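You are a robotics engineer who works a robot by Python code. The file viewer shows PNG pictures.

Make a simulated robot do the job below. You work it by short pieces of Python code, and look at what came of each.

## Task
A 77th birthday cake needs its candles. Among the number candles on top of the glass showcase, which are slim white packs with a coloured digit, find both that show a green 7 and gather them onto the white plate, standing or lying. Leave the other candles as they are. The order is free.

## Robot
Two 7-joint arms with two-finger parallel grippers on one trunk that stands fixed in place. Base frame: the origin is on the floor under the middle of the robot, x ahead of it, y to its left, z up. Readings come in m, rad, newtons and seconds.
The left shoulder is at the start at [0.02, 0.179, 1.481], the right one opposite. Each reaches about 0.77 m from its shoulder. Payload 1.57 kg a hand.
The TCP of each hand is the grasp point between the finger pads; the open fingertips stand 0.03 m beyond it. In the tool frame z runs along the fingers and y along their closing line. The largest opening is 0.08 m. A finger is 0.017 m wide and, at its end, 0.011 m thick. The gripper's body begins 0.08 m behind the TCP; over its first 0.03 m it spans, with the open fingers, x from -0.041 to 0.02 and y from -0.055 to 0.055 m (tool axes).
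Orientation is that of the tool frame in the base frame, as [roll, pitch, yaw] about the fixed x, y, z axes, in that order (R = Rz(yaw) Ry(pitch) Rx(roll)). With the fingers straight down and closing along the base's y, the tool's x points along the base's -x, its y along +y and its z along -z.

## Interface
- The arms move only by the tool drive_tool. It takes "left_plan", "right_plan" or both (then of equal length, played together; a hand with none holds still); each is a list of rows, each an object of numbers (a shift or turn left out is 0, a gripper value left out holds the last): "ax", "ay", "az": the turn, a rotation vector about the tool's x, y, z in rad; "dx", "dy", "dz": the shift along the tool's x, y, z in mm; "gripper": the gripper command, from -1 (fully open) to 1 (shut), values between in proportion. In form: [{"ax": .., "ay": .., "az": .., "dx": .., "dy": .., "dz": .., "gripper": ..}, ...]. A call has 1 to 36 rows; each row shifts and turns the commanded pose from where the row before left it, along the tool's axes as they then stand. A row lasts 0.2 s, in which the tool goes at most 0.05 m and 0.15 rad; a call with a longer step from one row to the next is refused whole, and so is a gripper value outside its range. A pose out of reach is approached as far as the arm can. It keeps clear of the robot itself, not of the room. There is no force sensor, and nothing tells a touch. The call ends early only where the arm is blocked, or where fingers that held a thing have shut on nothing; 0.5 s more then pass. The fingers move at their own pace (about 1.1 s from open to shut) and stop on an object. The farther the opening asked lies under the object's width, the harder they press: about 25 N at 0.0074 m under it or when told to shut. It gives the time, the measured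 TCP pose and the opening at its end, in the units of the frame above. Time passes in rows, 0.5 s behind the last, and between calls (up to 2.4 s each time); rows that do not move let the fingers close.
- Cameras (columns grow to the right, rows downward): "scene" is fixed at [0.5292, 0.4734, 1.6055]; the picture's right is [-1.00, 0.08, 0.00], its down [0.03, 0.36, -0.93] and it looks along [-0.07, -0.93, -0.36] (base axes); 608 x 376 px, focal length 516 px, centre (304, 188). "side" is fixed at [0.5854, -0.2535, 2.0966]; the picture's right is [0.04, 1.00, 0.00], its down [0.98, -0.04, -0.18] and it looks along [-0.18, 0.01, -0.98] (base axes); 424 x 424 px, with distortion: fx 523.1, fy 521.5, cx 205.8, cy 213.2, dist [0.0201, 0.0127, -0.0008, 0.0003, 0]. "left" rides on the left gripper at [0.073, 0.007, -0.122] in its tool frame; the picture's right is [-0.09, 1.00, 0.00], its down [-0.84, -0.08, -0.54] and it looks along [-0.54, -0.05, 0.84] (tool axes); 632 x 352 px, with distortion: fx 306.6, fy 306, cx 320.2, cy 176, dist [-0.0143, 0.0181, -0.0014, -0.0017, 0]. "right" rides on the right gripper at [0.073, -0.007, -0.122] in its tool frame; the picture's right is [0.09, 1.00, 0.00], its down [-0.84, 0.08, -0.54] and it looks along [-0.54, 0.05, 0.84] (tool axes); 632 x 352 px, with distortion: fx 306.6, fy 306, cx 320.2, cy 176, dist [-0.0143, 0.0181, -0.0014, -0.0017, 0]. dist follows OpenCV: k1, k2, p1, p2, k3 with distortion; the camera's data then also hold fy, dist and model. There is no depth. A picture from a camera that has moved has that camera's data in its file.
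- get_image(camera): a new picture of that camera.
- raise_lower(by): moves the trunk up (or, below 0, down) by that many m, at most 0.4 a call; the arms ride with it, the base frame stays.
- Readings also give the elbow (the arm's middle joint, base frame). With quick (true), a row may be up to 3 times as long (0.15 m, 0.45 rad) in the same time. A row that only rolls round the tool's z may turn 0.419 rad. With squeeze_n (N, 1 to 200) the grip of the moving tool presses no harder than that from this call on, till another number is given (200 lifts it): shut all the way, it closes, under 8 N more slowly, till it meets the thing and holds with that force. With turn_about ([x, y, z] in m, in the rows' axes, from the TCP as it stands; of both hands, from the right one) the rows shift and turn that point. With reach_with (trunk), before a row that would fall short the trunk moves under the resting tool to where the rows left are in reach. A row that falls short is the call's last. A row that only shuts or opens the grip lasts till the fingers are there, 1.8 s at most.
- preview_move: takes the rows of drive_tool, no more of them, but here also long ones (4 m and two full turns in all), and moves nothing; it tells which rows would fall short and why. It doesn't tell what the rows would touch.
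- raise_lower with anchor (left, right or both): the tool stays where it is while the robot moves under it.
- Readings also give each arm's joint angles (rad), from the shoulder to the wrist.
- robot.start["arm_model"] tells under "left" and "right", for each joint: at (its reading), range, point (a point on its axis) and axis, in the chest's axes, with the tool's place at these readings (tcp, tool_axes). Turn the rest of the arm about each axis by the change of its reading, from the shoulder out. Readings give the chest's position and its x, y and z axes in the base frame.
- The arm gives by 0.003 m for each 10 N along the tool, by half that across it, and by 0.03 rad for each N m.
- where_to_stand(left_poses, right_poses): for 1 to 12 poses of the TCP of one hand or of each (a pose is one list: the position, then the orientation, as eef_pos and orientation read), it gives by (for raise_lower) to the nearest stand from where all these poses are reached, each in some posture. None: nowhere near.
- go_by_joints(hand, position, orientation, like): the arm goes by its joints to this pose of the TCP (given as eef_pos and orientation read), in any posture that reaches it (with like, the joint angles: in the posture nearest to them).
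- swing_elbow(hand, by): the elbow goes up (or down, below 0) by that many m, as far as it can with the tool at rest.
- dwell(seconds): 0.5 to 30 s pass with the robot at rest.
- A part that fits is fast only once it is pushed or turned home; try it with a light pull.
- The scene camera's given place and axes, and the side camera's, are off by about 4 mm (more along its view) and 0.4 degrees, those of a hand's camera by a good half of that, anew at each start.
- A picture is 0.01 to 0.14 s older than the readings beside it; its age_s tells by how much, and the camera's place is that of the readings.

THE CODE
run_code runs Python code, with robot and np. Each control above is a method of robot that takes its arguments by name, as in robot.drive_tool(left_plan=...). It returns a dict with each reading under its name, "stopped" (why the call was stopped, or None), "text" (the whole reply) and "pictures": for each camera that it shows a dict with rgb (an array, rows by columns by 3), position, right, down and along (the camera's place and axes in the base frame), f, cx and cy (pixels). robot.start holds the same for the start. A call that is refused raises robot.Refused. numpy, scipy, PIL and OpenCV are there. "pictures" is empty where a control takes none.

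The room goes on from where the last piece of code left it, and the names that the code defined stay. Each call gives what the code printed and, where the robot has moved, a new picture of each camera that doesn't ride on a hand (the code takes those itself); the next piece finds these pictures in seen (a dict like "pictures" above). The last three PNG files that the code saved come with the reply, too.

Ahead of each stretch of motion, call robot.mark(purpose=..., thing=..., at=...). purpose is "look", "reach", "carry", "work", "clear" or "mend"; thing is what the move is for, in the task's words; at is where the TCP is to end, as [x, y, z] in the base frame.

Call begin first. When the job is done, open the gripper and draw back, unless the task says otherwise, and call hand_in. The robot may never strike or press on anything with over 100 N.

Request:
begin()

```text
The code runs in /workdir/runs/start0.
t: 0.0
left_eef_pos: [0.3381, -0.027, 1.4592]
left_orientation: [-3.142, -0.001, 3.141]
left_gripper_width: 0.0799
left_joint angles: [2.068, 0.272, -1.525, 1.642, 2.066, -1.707, 1.415]
left_elbow: [0.2719, 0.227, 1.6185]
right_eef_pos: [0.2298, -0.3282, 1.4132]
right_orientation: [-3.141, -0.001, 3.141]
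right_gripper_width: 0.08
right_joint angles: [0.614, 1.752, -0.124, 2.244, -1.129, 1.852, -2.471]
right_elbow: [0.0155, -0.4647, 1.5344]
trunk travel left (down, up): [-0.534, 0.036]
chest position: [0.0002, -0.0, 1.4803]
chest axes: [[1.0, 0.0, 0.0], [0.0, 1.0, 0.0], [0.0, 0.0, 1.0]]
at 0 s; pictures: scene, side
```

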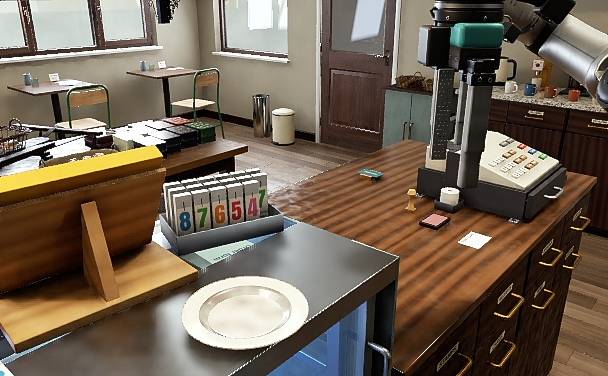

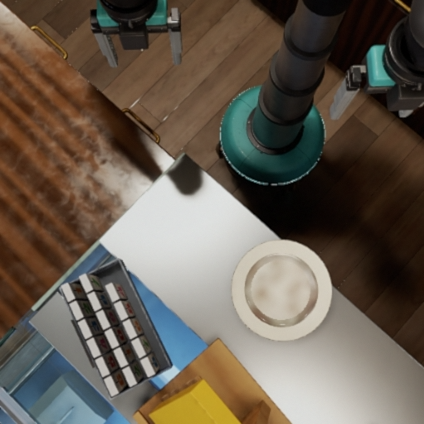

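```python
from PIL import Image
import cv2
print(robot.start.keys())
print(robot.start['arm_model'])
P={}
for c in ['scene','side','left','right']:
    r=robot.get_image(camera=c)
    P[c]=r['pictures'][c]
    print(c,{k:v for k,v in P[c].items() if k!='rgb'})
def crop(p,box,s,name):
    im=Image.fromarray(p['rgb']).crop(box)
    im=im.resize((int(im.width*s),int(im.height*s)),Image.LANCZOS); im.save(name)
crop(P['scene'],(145,155,305,275),7,'a.png')
crop(P['side'],(45,245,195,410),6,'b.png')
Image.fromarray(np.vstack([P['left']['rgb'],P['right']['rgb']])).save('c.png')
```

```text
dict_keys(['stopped', 'text', 't', 'left_eef_pos', 'left_orientation', 'left_gripper_width', 'left_joint angles', 'left_elbow', 'right_eef_pos', 'right_orientation', 'right_gripper_width', 'right_joint angles', 'right_elbow', 'trunk travel left (down, up)', 'chest position', 'chest axes', 'pictures', 'arm_model'])
{'left': {'at': [2.06874, 0.27262, -1.52472, 1.64253, 2.06595, -1.70728, 1.41616], 'range': [[-1.15192, 2.96706], [-0.40143, 2.56563], [-2.56563, 2.56563], [0.03491, 2.51327], [-2.86234, 2.86234], [-2.00713, 2.00713], [-3.00197, 3.00197]], 'point': [[0.02, 0.1132, 0.0], [0.02, 0.1792, 0.0], [0.0939, 0.2027, 0.0402], [0.2725, 0.2304, 0.1387], [0.3099, 0.1518, 0.1637], [0.3379, -0.0271, 0.1885], [0.3379, -0.0271, 0.1335]], 'axis': [[0.0, -1.0, 0.0], [-0.4777, 0.0, 0.8785], [-0.8461, -0.2692, -0.46], [0.4881, -0.0444, -0.8717], [-0.1531, 0.9789, -0.1356], [-0.988, -0.1546, -0.0002], [-0.0001, -0.0004, 1.0]], 'slides': [False, False, False, False, False, False, False], 'tcp': [0.338, -0.027, -0.0215], 'tool_axes': [[-1.0, -0.0005, -0.0001], [-0.0005, 1.0, 0.0004], [0.0001, 0.0004, -1.0]]}, 'right': {'at': [0.61488, 1.75214, -0.12322, 2.24484, -1.12905, 1.85249, -2.47191], 'range': [[-1.15192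, 2.96706], [-0.40143, 2.56563], [-2.56563, 2.56563], [0.03491, 2.51327], [-2.86234, 2.86234], [-2.00713, 2.00713], [-3.00197, 3.00197]], 'point': [[0.02, -0.1132, 0.0], [0.02, -0.1792, 0.0], [0.0109, -0.2651, 0.0129], [0.0146, -0.4663, 0.0563], [0.0926, -0.4371, 0.0919], [0.2302, -0.3281, 0.1427], [0.2303, -0.3281, 0.0877]], 'axis': [[0.0, -1.0, 0.0], [-0.8169, 0.0, -0.5768], [-0.104, -0.9836, 0.1473], [-0.4627, 0.179, 0.8683], [0.7528, 0.5966, 0.2782], [-0.6211, 0.7837, 0.0], [0.0001, 0.0001, -1.0]], 'slides': [False, False, False, False, False, False, False], 'tcp': [0.2303, -0.328, -0.0673], 'tool_axes': [[-1.0, -0.0004, -0.0001], [-0.0004, 1.0, 0.0001], [0.0001, 0.0001, -1.0]]}}
scene {'position': array([0.5292, 0.4734, 1.6055]), 'right': array([-0.997,  0.077,  0.   ]), 'down': array([ 0.0277,  0.359 , -0.9329]), 'along': array([-0.0719, -0.9302, -0.3601]), 'f': 516.5, 'cx': 304.0, 'cy': 188.0, 'age_s': 0.022}
side {'position': array([ 0.5854, -0.2535,  2.0966]), 'right': array([0.0387, 0.9992, 0.    ]), 'down': array([ 0.9834, -0.0381, -0.1772]), 'along': array([-0.177 ,  0.0069, -0.9842]), 'f': 523.1, 'cx': 205.8, 'cy': 213.2, 'fy': 521.5, 'dist': array([ 0.0201,  0.0127, -0.0008,  0.0003,  0.    ]), 'model': 'radial', 'age_s': 0.045}
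left {'position': array([ 0.2654, -0.0198,  1.5818]), 'right': array([ 9.110e-02,  9.959e-01, -1.000e-04]), 'down': array([ 0.8368, -0.0765,  0.5422]), 'along': array([ 0.5399, -0.0495, -0.8402]), 'f': 306.6, 'cx': 320.2, 'cy': 176.0, 'fy': 306.0, 'dist': array([-0.0143,  0.0181, -0.0014, -0.0017,  0.    ]), 'model': 'radial', 'age_s': 0.038}
right {'position': array([ 0.1581, -0.3338,  1.5353]), 'right': array([-0.0917,  0.9958,  0.0011]), 'down': array([0.8361, 0.0763, 0.5432]), 'along': array([ 0.5409,  0.0507, -0.8396]), 'f': 306.6, 'cx': 320.2, 'cy': 176.0, 'fy': 306.0, 'dist': array([-0.0143,  0.0181, -0.0014, -0.0017,  0.    ]), 'model': 'radial', 'age_s': 0.029}
at 0 s; pictures: a.png, b.png, c.png
```

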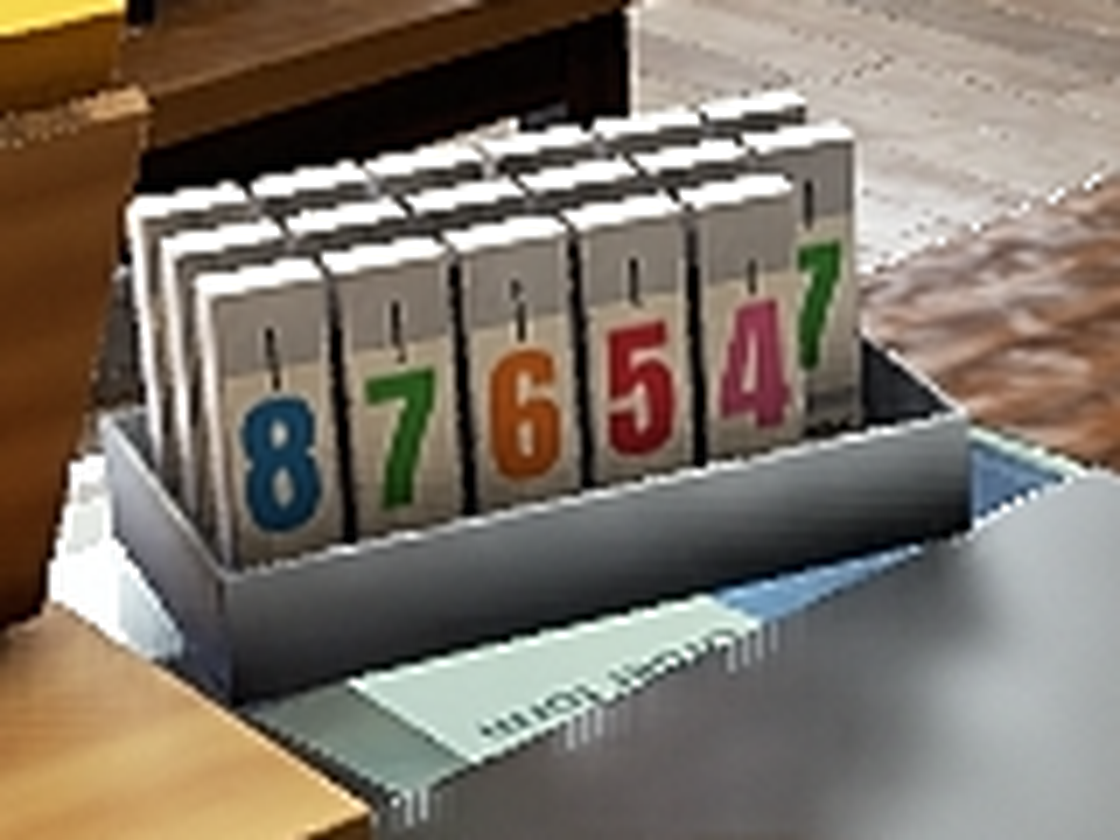

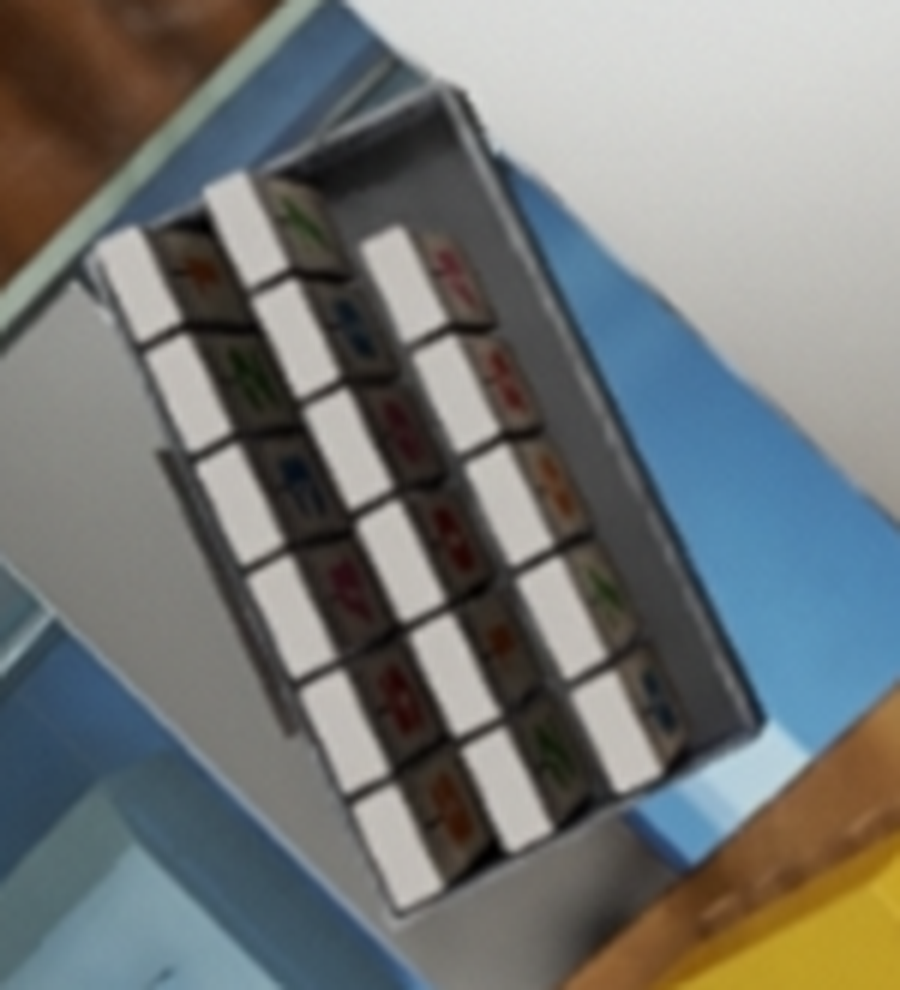

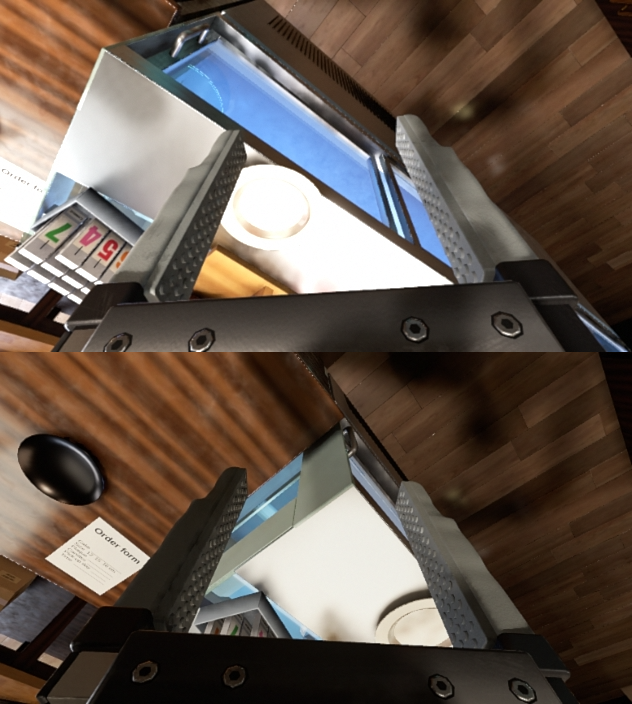

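```python
def avg(c,n=10):
    ps=[robot.get_image(camera=c)['pictures'][c] for _ in range(n)]
    p=dict(ps[-1]); p['f32']=np.mean([q['rgb'].astype(float) for q in ps],0); p['rgb']=p['f32'].round().astype(np.uint8); return p
A={c:avg(c) for c in ['scene','side','left','right']}
from PIL import ImageDraw
def cropg(p,box,s,name,step=10,pts=None,gamma=1,lines=None):
    a=(255*(p['rgb']/255.)**gamma).astype(np.uint8)
    im=Image.fromarray(a).crop(box)
    im=im.resize((int(im.width*s),int(im.height*s)),Image.BICUBIC)
    d=ImageDraw.Draw(im)
    f=lambda u,v:((u-box[0]+.5)*s,(v-box[1]+.5)*s)
    if step:
      for u in range((box[0]//step+1)*step,box[2],step):
        x=f(u,0)[0]; d.line([(x,0),(x,8)],fill=(255,255,0)); d.text((x+2,8),str(u),fill=(255,255,0))
      for v in range((box[1]//step+1)*step,box[3],step):
        y=f(0,v)[1]; d.line([(0,y),(8,y)],fill=(255,255,0)); d.text((10,y-4),str(v),fill=(255,255,0))
    if pts is not None:
        for u,v in pts:
            x,y=f(u,v); d.ellipse([x-2,y-2,x+2,y+2],fill=(255,0,0))
    if lines is not None:
        for l in lines:
            d.line([f(*q) for q in l],fill=(255,0,255))
    im.save(name)
def K(p): return np.array([[p['f'],0,p['cx']],[0,p.get('fy',p['f']),p['cy']],[0,0,1.]])
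def Rc(p):
    R=np.array([p['right'],p['down'],p['along']]).T
    u,s,v=np.linalg.svd(R); return u@v
def ray(p,uv):
    x=cv2.undistortPoints(np.array([[uv]],float),K(p),np.array(p.get('dist',np.zeros(5)),float))[0,0]
    d=Rc(p)@np.array([x[0],x[1],1]); return d/np.linalg.norm(d)
def proj(p,X):
    X=np.atleast_2d(X); Xc=(X-p['position'])@Rc(p)
    return cv2.projectPoints(Xc,np.zeros(3),np.zeros(3),K(p),np.array(p.get('dist',np.zeros(5)),float))[0][:,0]
def tri(obs):
    M=np.zeros((3,3));b=np.zeros(3)
    for p,uv in obs:
        d=ray(p,uv);Q=np.eye(3)-np.outer(d,d);M+=Q;b+=Q@p['position']
    X=np.linalg.solve(M,b)
    return X,[np.round(proj(p,X)[0]-uv,1) for p,uv in obs]
def onz(p,uv,z):
    d=ray(p,uv); return p['position']+d*(z-p['position'][2])/d[2]
np.set_printoptions(precision=4,suppress=True)
sc=lambda x,y:(145+x/7-.5,155+y/7-.5)
sd=lambda x,y:(45+x/6-.5,245+y/6-.5)
for n,a,b in [('8 front top outer',(212,279),(660,778)),('7 front top l',(333,258),(610,660)),('7 fr top r',(443,241),(563,558)),('4 front top r',(792,181),(402,226)),('7b front top r',(852,130),(245,171)),('back top r',(806,97),(138,226)),('tray front l',(226,578),(762,720)),('tray front r',(966,410),(452,88))]:
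    print(n,*tri([(A['scene'],sc(*a)),(A['side'],sd(*b))]))
cropg(A['scene'],(160,255,330,365),6,'a.png')
cropg(A['side'],(45,245,195,410),7,'b.png',gamma=0.6)
cropg(A['side'],(120,220,350,424),5,'c.png')
```

```text
8 front top outer [ 0.6808 -0.3334  1.2883] [array([0.2, 0. ]), array([0. , 0.2])]
7 front top l [ 0.653  -0.3452  1.2882] [array([ 0.8, -0. ]), array([0.1, 0.9])]
7 fr top r [ 0.6279 -0.3566  1.2874] [array([ 0.8, -0. ]), array([0.1, 1. ])]
4 front top r [ 0.5435 -0.3968  1.2859] [array([ 0.9, -0.1]), array([0.1, 1. ])]
7b front top r [ 0.5279 -0.4371  1.2851] [array([ 0.9, -0.1]), array([0., 1.])]
back top r [ 0.5405 -0.4644  1.2853] [array([ 0.7, -0.1]), array([0. , 0.8])]
tray front l [ 0.6776 -0.312   1.2203] [array([ 1.8, -0. ]), array([0.3, 1.9])]
tray front r [ 0.5012 -0.3941  1.2216] [array([ 0.3, -0. ]), array([0. , 0.3])]
at 0 s; pictures: a.png, b.png, c.png
```

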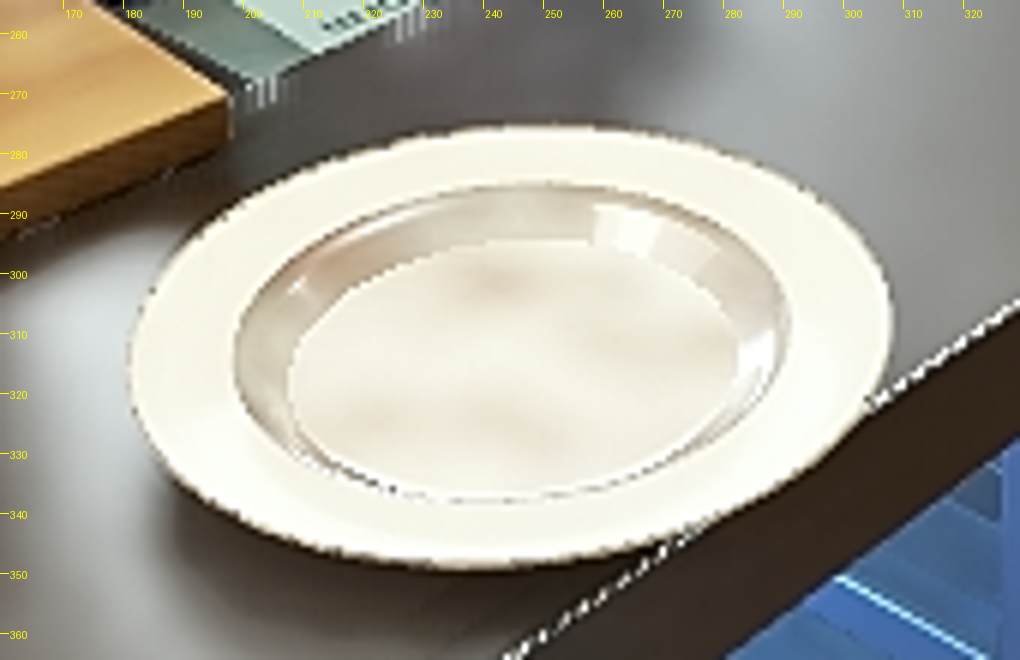

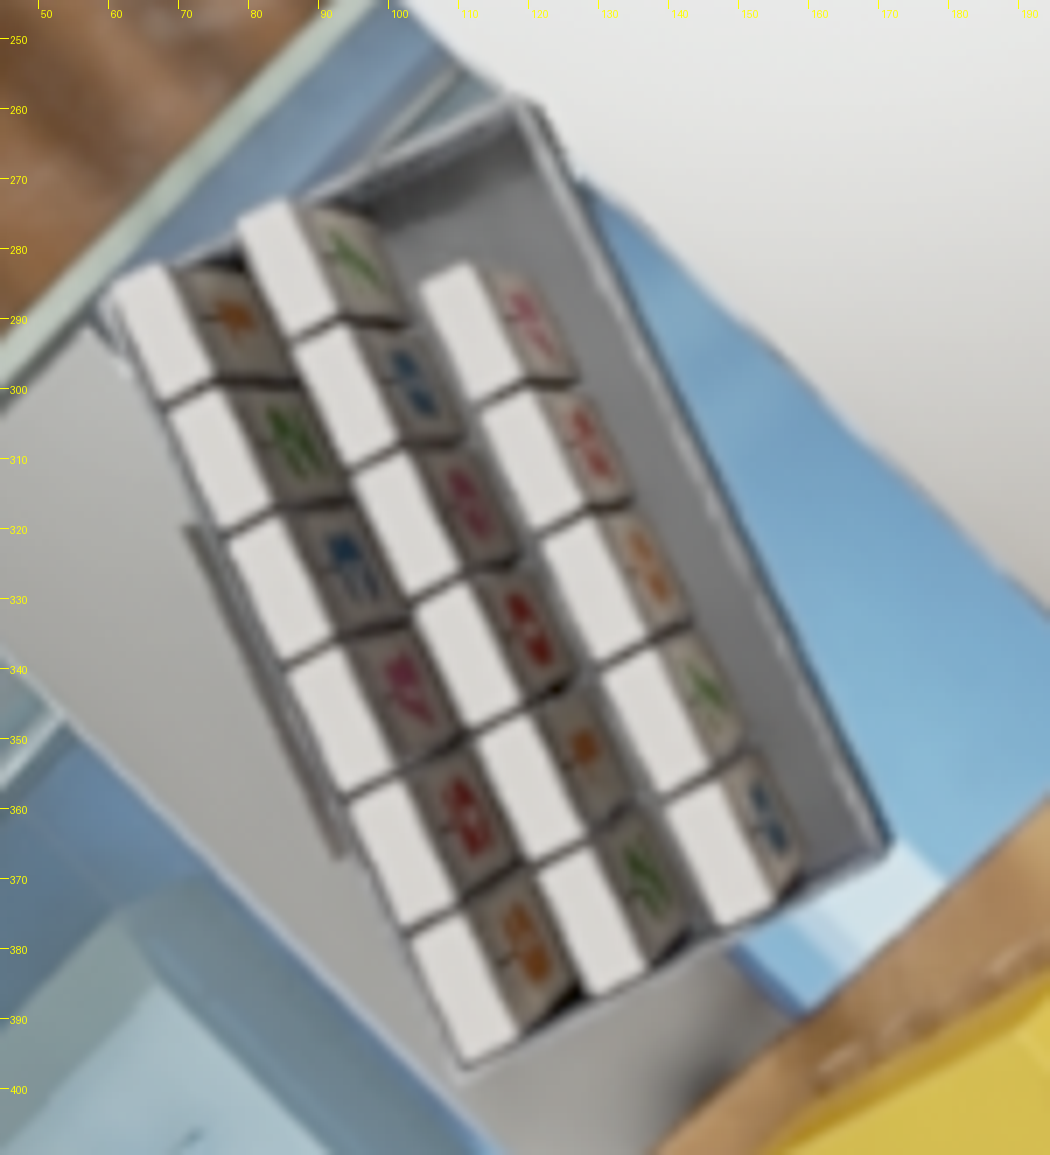

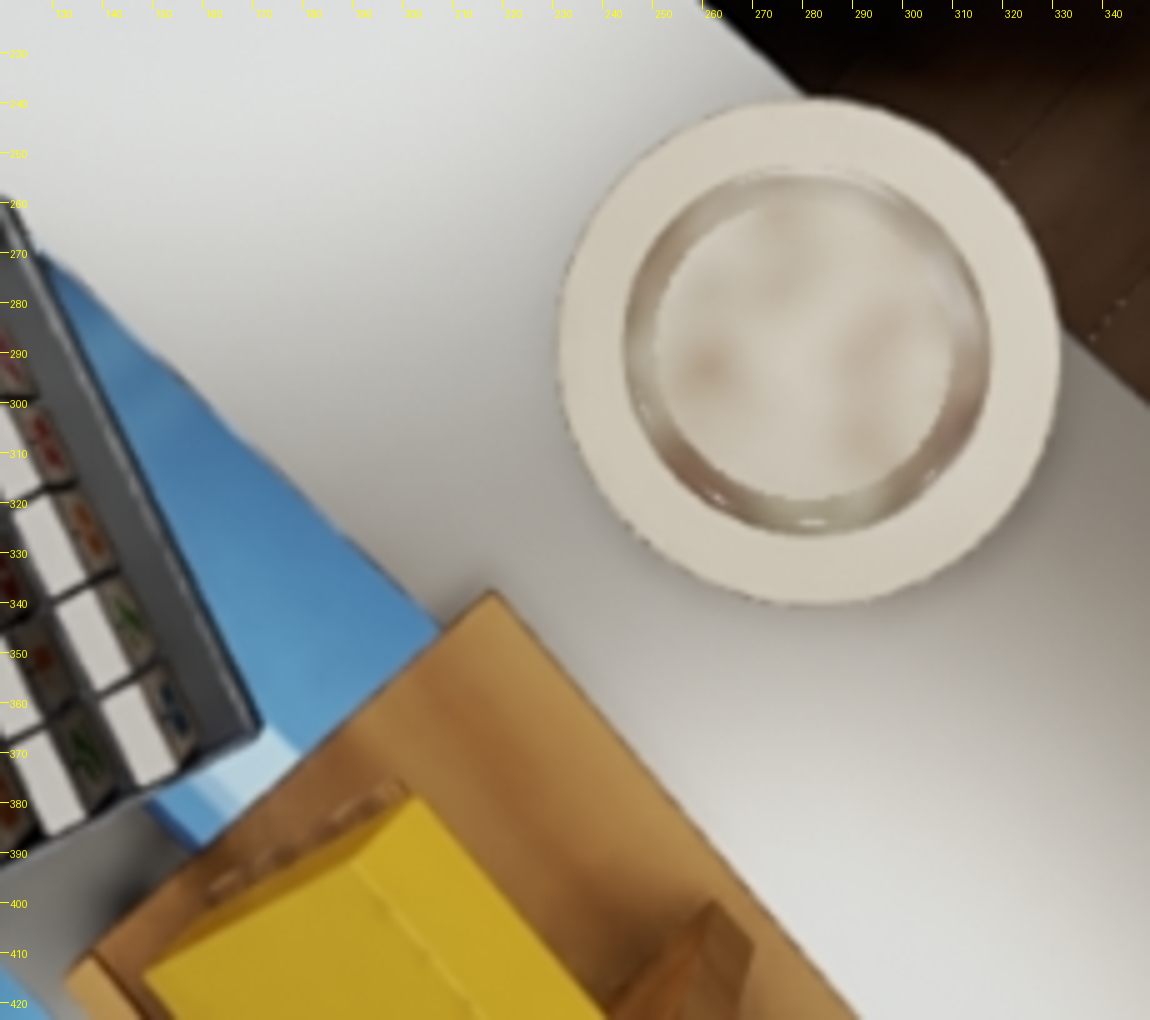

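```python
from scipy.optimize import least_squares
sa=lambda x,y:(160+x/6-.5,255+y/6-.5)
sb=lambda x,y:(120+x/5-.5,220+y/5-.5)
def circ(o1,o2):
    def f(v):
        r=[]
        for p,o in ((A['scene'],o1),(A['side'],o2)):
            for uv in o:
                X=onz(p,uv,v[2]); r.append(np.hypot(*(X[:2]-v[:2]))-v[3])
        return r
    s=least_squares(f,[.55,-.12,1.2,.08]); return s.x,np.std(s.fun)
print('rim',circ([sa(*q) for q in [(128,365),(530,124),(894,315),(470,570),(300,168),(770,172),(240,517)]],[sb(*q) for q in [(558,350),(810,98),(1061,350),(815,605)]]))
print('inner',circ([sa(*q) for q in [(233,355),(530,183),(791,320),(490,501)]],[sb(*q) for q in [(623,350),(808,168),(992,350),(810,536)]]))
print('floor',circ([sa(*q) for q in [(288,385),(530,240),(738,360),(400,267),(660,267)]],[sb(*q) for q in [(656,348),(803,200),(952,348),(805,497)]]))
print('board corner',tri([(A['scene'],sa(230,97)),(A['side'],sb(493,590))]))
print('board corner bottom', onz(A['scene'],sa(230,135),1.19))
print('case corner',tri([(A['scene'],(399,257)),(A['side'],(184,153))]))
print('yellow corner',tri([(A['scene'],(163,156)),(A['side'],sb(418,797))]))
print('yellow corner top',tri([(A['scene'],(155,146)),(A['side'],sb(353,860))]))
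cropg(A['scene'],(400,0,540,225),5,'a.png',gamma=.6)
cropg(A['side'],(75,0,200,80),8,'b.png',gamma=.6)
cropg(A['left'],(0,170,160,320),7,'c.png')
```

```text
rim (array([ 0.562 , -0.1244,  1.2027,  0.0855]), np.float64(0.0014347436109800645))
inner (array([ 0.5618, -0.1249,  1.2   ,  0.0621]), np.float64(0.0008364328708455498))
floor (array([ 0.5617, -0.1246,  1.1908,  0.0505]), np.float64(0.0014037967593188171))
board corner (array([ 0.6375, -0.2348,  1.1995]), [array([ 0.9, -0. ]), array([0.1, 0.8])])
board corner bottom [ 0.6392 -0.2319  1.19  ]
case corner (array([ 0.3095, -0.2823,  1.1837]), [array([ 0.4, -0.1]), array([-0. ,  0.4])])
yellow corner (array([ 0.6788, -0.2606,  1.3775]), [array([0.1, 0. ]), array([0. , 0.2])])
yellow corner top (array([ 0.6924, -0.278 ,  1.3879]), [array([0.1, 0. ]), array([0. , 0.2])])
at 0 s; pictures: a.png, b.png, c.png
```

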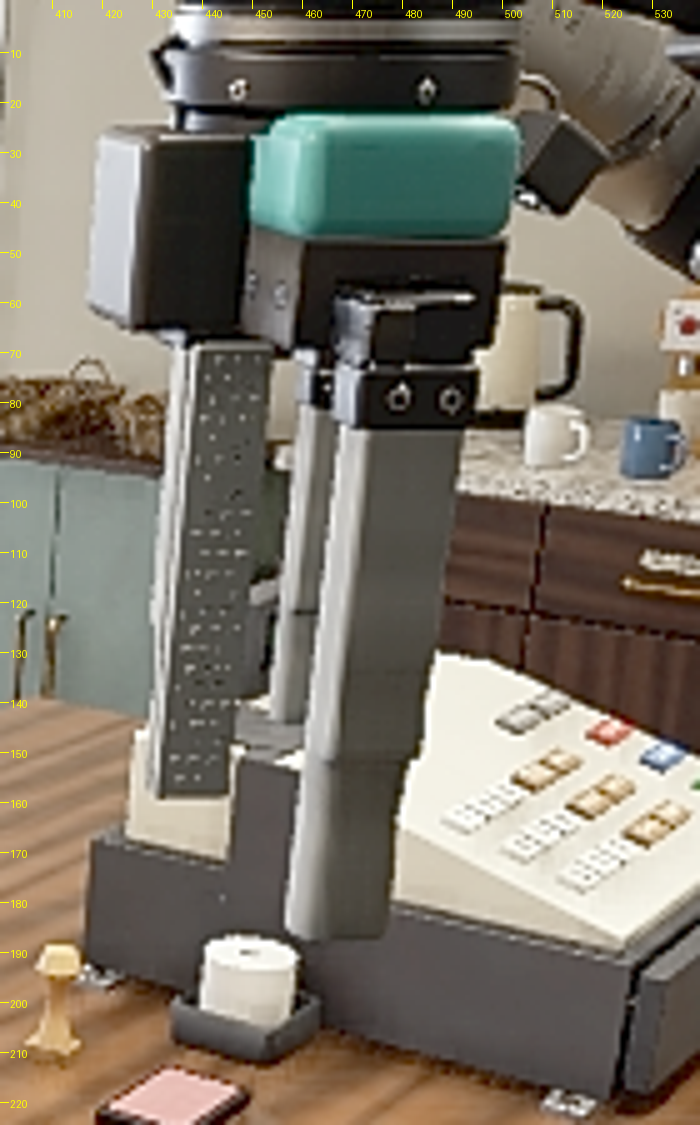

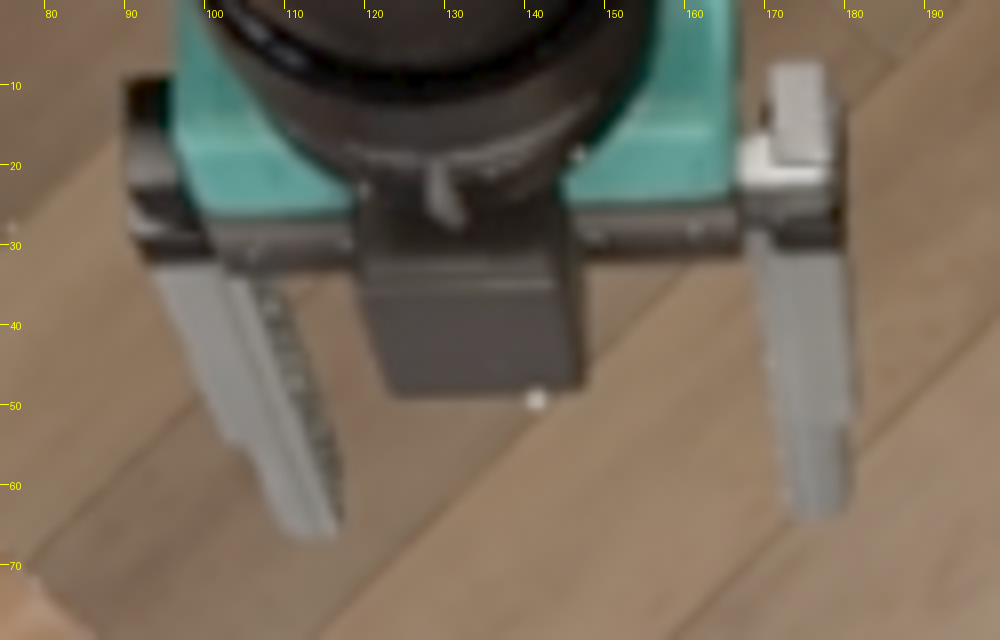

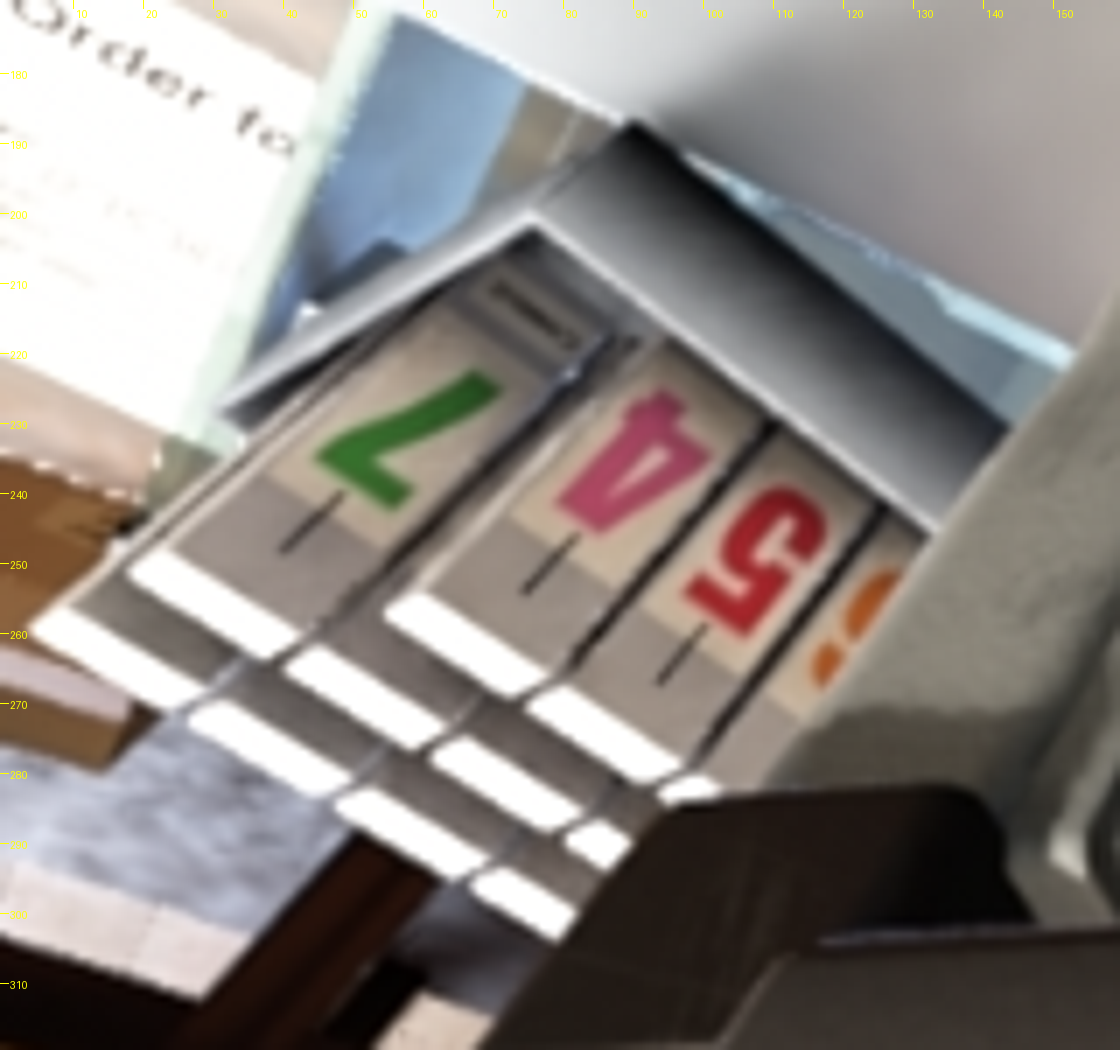

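```python
from scipy.spatial.transform import Rotation as Ro, Slerp
from scipy import ndimage as ni
def blobs(p,box,thr,s=8,amin=30,amax=400):
    a=p['f32'][box[1]:box[3],box[0]:box[2]].min(2).astype(np.float32)
    b=cv2.resize(a,None,fx=s,fy=s,interpolation=cv2.INTER_CUBIC)
    L,n=ni.label(ni.binary_opening(b>thr,iterations=6)); out=[]
    for i in range(1,n+1):
        yy,xx=np.nonzero(L==i)
        if amin<len(xx)/s/s<amax:
            out.append(np.c_[(xx+.5)/s-.5+box[0],(yy+.5)/s-.5+box[1]])
    return out
def onzN(p,UV,z):
    x=cv2.undistortPoints(np.array(UV,float)[:,None],K(p),np.array(p.get('dist',np.zeros(5)),float))[:,0]
    d=np.c_[x,np.ones(len(x))]@Rc(p).T
    return p['position']+d*((z-p['position'][2])/d[:,2])[:,None]
print(A['side']['f32'][345,137],A['side']['f32'][345,128])
B=blobs(A['side'],(55,268,160,402),150,amin=90,amax=200)
ang=np.radians(24.8);u=np.array([np.cos(ang),np.sin(ang),0]);n=np.array([-u[1],u[0],0]);Z=np.array([0,0,1.])
for b in B:
    X=onzN(A['side'],b,1.287); c=X.mean(0); w,v=np.linalg.eigh(np.cov(X[:,:2].T))
    print(b.mean(0),c,'u %.4f n %.4f'%(c@u,c@n),np.sqrt(12*w),np.degrees(np.arctan(v[1,1]/v[0,1])).round(1))
BL=blobs(A['left'],(0,240,110,310),225,amin=40)
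for b in BL:
    X=onzN(A['left'],b,1.287); c=X.mean(0); w,v=np.linalg.eigh(np.cov(X[:,:2].T))
    print('L',b.mean(0),c,'u %.4f n %.4f'%(c@u,c@n),np.sqrt(12*w),np.degrees(np.arctan(v[1,1]/v[0,1])).round(1))
def Rtool(th,yaw):
    uu=np.array([np.cos(yaw),np.sin(yaw),0]);nn=np.array([-uu[1],uu[0],0])
    z=np.sin(th)*uu-np.cos(th)*Z
    return np.c_[np.cross(nn,z),nn,z]
for G in ([.643,-.356,1.279],[.543,-.436,1.275]):
  for t in (20,25,30,35,38,40,45):
    R=Rtool(np.radians(t),ang); T=np.array(G)-.028*R[:,2]; W=T-.21*R[:,2]
    r=robot.where_to_stand(right_poses=[list(T)+list(Ro.from_matrix(R).as_euler('xyz'))])
    print(t,np.linalg.norm(W-[.02,-.179,1.48]).round(3),r['text'][:150])
```

```text
[194.3 190.5 184.7] [44.8 39.4 34.1]
[ 85.3264 282.4841] [ 0.5409 -0.4367  1.287 ] u 0.3078 n -0.6233 [0.011  0.0271] 25.0
[ 67.3389 291.5894] [ 0.5537 -0.4641  1.287 ] u 0.3079 n -0.6536 [0.0112 0.0269] 25.4
[111.7242 291.8427] [ 0.5567 -0.3964  1.287 ] u 0.3391 n -0.5934 [0.0111 0.027 ] 24.5
[ 93.8879 300.8791] [ 0.5693 -0.4236  1.287 ] u 0.3391 n -0.6234 [0.0109 0.0269] 24.5
[ 75.8781 310.0368] [ 0.582  -0.4509  1.287 ] u 0.3392 n -0.6535 [0.0109 0.0265] 24.5
[120.4303 310.1711] [ 0.5849 -0.3834  1.287 ] u 0.3702 n -0.5934 [0.0111 0.0265] 24.5
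[102.5007 319.295 ] [ 0.5975 -0.4106  1.287 ] u 0.3701 n -0.6233 [0.0108 0.0268] 24.9
[ 84.4327 328.6434] [ 0.6102 -0.4379  1.287 ] u 0.3703 n -0.6534 [0.0108 0.0268] 25.0
[129.2907 328.7203] [ 0.6131 -0.3702  1.287 ] u 0.4012 n -0.5933 [0.011  0.0268] 24.6
[111.2877 338.0662] [ 0.6258 -0.3975  1.287 ] u 0.4013 n -0.6233 [0.0108 0.0267] 24.9
[ 93.066  347.4176] [ 0.6383 -0.4248  1.287 ] u 0.4013 n -0.6534 [0.0108 0.0269] 24.7
[138.1078 347.4447] [ 0.6411 -0.3574  1.287 ] u 0.4321 n -0.5933 [0.011  0.0267] 24.9
[120.1271 356.9948] [ 0.6539 -0.3844  1.287 ] u 0.4324 n -0.6232 [0.0108 0.0268] 24.9
[101.8243 366.4348] [ 0.6664 -0.4118  1.287 ] u 0.4323 n -0.6533 [0.0109 0.0269] 24.9
[147.1792 366.6103] [ 0.6694 -0.3442  1.287 ] u 0.4633 n -0.5933 [0.0111 0.0268] 24.9
[129.0466 376.2481] [ 0.6822 -0.3714  1.287 ] u 0.4635 n -0.6233 [0.0108 0.0268] 24.5
[110.6914 385.7885] [ 0.6946 -0.3987  1.287 ] u 0.4634 n -0.6533 [0.0109 0.0268] 25.0
L [ 29.9213 255.7072] [ 0.549 -0.444  1.287] u 0.3121 n -0.6333 [0.0117 0.0278] 23.0
L [ 65.8323 261.4798] [ 0.5647 -0.4028  1.287 ] u 0.3437 n -0.6026 [0.0115 0.0276] 24.4
L [ 16.0159 263.7036] [ 0.5622 -0.4717  1.287 ] u 0.3125 n -0.6640 [0.0116 0.0278] 23.3
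L [ 51.6276 269.135 ] [ 0.5779 -0.4307  1.287 ] u 0.3439 n -0.6334 [0.0114 0.0275] 23.4
L [ 85.7193 274.4735] [ 0.5936 -0.3895  1.287 ] u 0.3754 n -0.6025 [0.0115 0.0273] 24.9
L [ 37.7375 276.5259] [ 0.591  -0.4587  1.287 ] u 0.3441 n -0.6643 [0.0118 0.0281] 24.4
L [ 71.682  281.5781] [ 0.6066 -0.4174  1.287 ] u 0.3756 n -0.6334 [0.0113 0.0269] 24.5
L [ 58.0943 288.4287] [ 0.6196 -0.4452  1.287 ] u 0.3757 n -0.6641 [0.0113 0.0277] 25.4
L [ 74.4659 298.2214] [ 0.6446 -0.4338  1.287 ] u 0.4032 n -0.6642 [0.011  0.0194] 19.6
20 0.589 by: None
25 0.575 by: None
30 0.563 by: None
35 0.551 by: None
38 0.545 by: None
40 0.541 by: None
45 0.532 by: 0.0
20 0.536 by: None
25 0.525 by: 0.0
30 0.516 by: 0.0
35 0.508 by: 0.0
38 0.504 by: 0.0
40 0.501 by: 0.0
45 0.496 by: 0.0
at 0 s; pictures: scene, side
```

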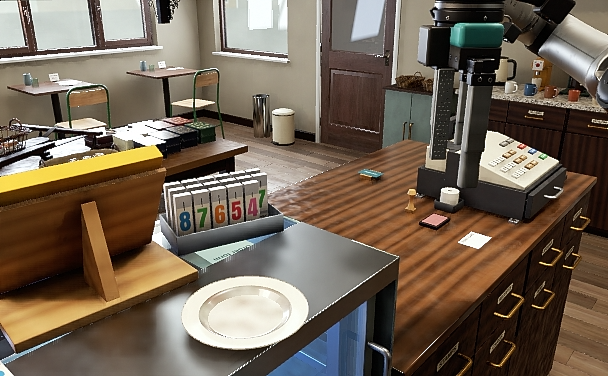

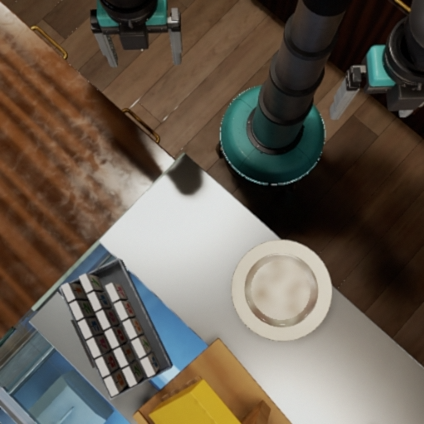

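```python
S=robot.start
def pose(r,h='right'): return np.array(r[h+'_eef_pos']),Ro.from_euler('xyz',r[h+'_orientation']).as_matrix()
def rows_from(p0,R0,poses,grips=None):
    rows=[];p,R=p0,R0
    for i,(q,Q) in enumerate(poses):
        d=R.T@(q-p)*1000;a=Ro.from_matrix(R.T@Q).as_rotvec()
        row=dict(dx=float(d[0]),dy=float(d[1]),dz=float(d[2]),ax=float(a[0]),ay=float(a[1]),az=float(a[2]))
        if grips is not None and grips[i] is not None: row['gripper']=float(grips[i])
        rows.append(row);p,R=q,Q
    return rows
p0,R0=pose(S)
for t in (35,38,40,42,45):
    R=Rtool(np.radians(t),ang); T=np.array([.641,-.357,1.281])-.028*R[:,2]
    r=robot.preview_move(right_plan=rows_from(p0,R0,[(T+.06*Z-.03*u,R),(T,R),(T+.05*Z,R),(T+.11*Z,R)]))
    print(t,r['text'])
def fing(p,R,w,t=.011):
    L=[]
    for s in (1,-1):
        for y in (w/2,w/2+t):
            L.append(np.array([p+R@np.array([x,s*y,z]) for x,z in ((-.0085,0),(-.0085,.03),(.0085,.03),(.0085,0))]))
    return L
pl,Rl=pose(S,'left')
FL=fing(p0,R0,.08)+fing(pl,Rl,.08)
cropg(A['scene'],(410,100,500,200),10,'a.png',gamma=.7,lines=[proj(A['scene'],l) for l in FL])
cropg(A['side'],(85,20,424,130),4.5,'b.png',gamma=.7,lines=[proj(A['side'],l) for l in FL])
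cropg(A['right'],(150,60,500,310),4,'c.png',gamma=.7,lines=[proj(A['right'],l) for l in FL[:4]])
```

```text
35 right hand would fall short: row 1, 2, 3, 4 (row 1: joint 1, 7 at its end (1 is at the shoulder); short by 0.151 m and 0.297 rad; another posture of the arm reaches the last pose; with reach_with the robot looks for a place from which the rows are in reach)
38 right hand would fall short: row 1, 2, 3, 4 (row 1: joint 1, 7 at its end (1 is at the shoulder); short by 0.15 m and 0.314 rad; another posture of the arm reaches the last pose; with reach_with the robot looks for a place from which the rows are in reach)
40 right hand would fall short: row 1, 2, 3, 4 (row 1: joint 7 at its end (1 is at the shoulder); short by 0.157 m and 0.349 rad; another posture of the arm reaches the last pose; with reach_with the robot looks for a place from which the rows are in reach)
42 right hand would fall short: row 1, 2, 3, 4 (row 1: joint 7 at its end (1 is at the shoulder); short by 0.157 m and 0.349 rad; another posture of the arm reaches the last pose; with reach_with the robot looks for a place from which the rows are in reach)
45 right hand would fall short: row 1, 2, 3, 4 (row 1: joint 7 at its end (1 is at the shoulder); short by 0.157 m and 0.367 rad; another posture of the arm reaches the last pose; with reach_with the robot looks for a place from which the rows are in reach)
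at 0 s; pictures: scene, side, a.png, b.png, c.png
```

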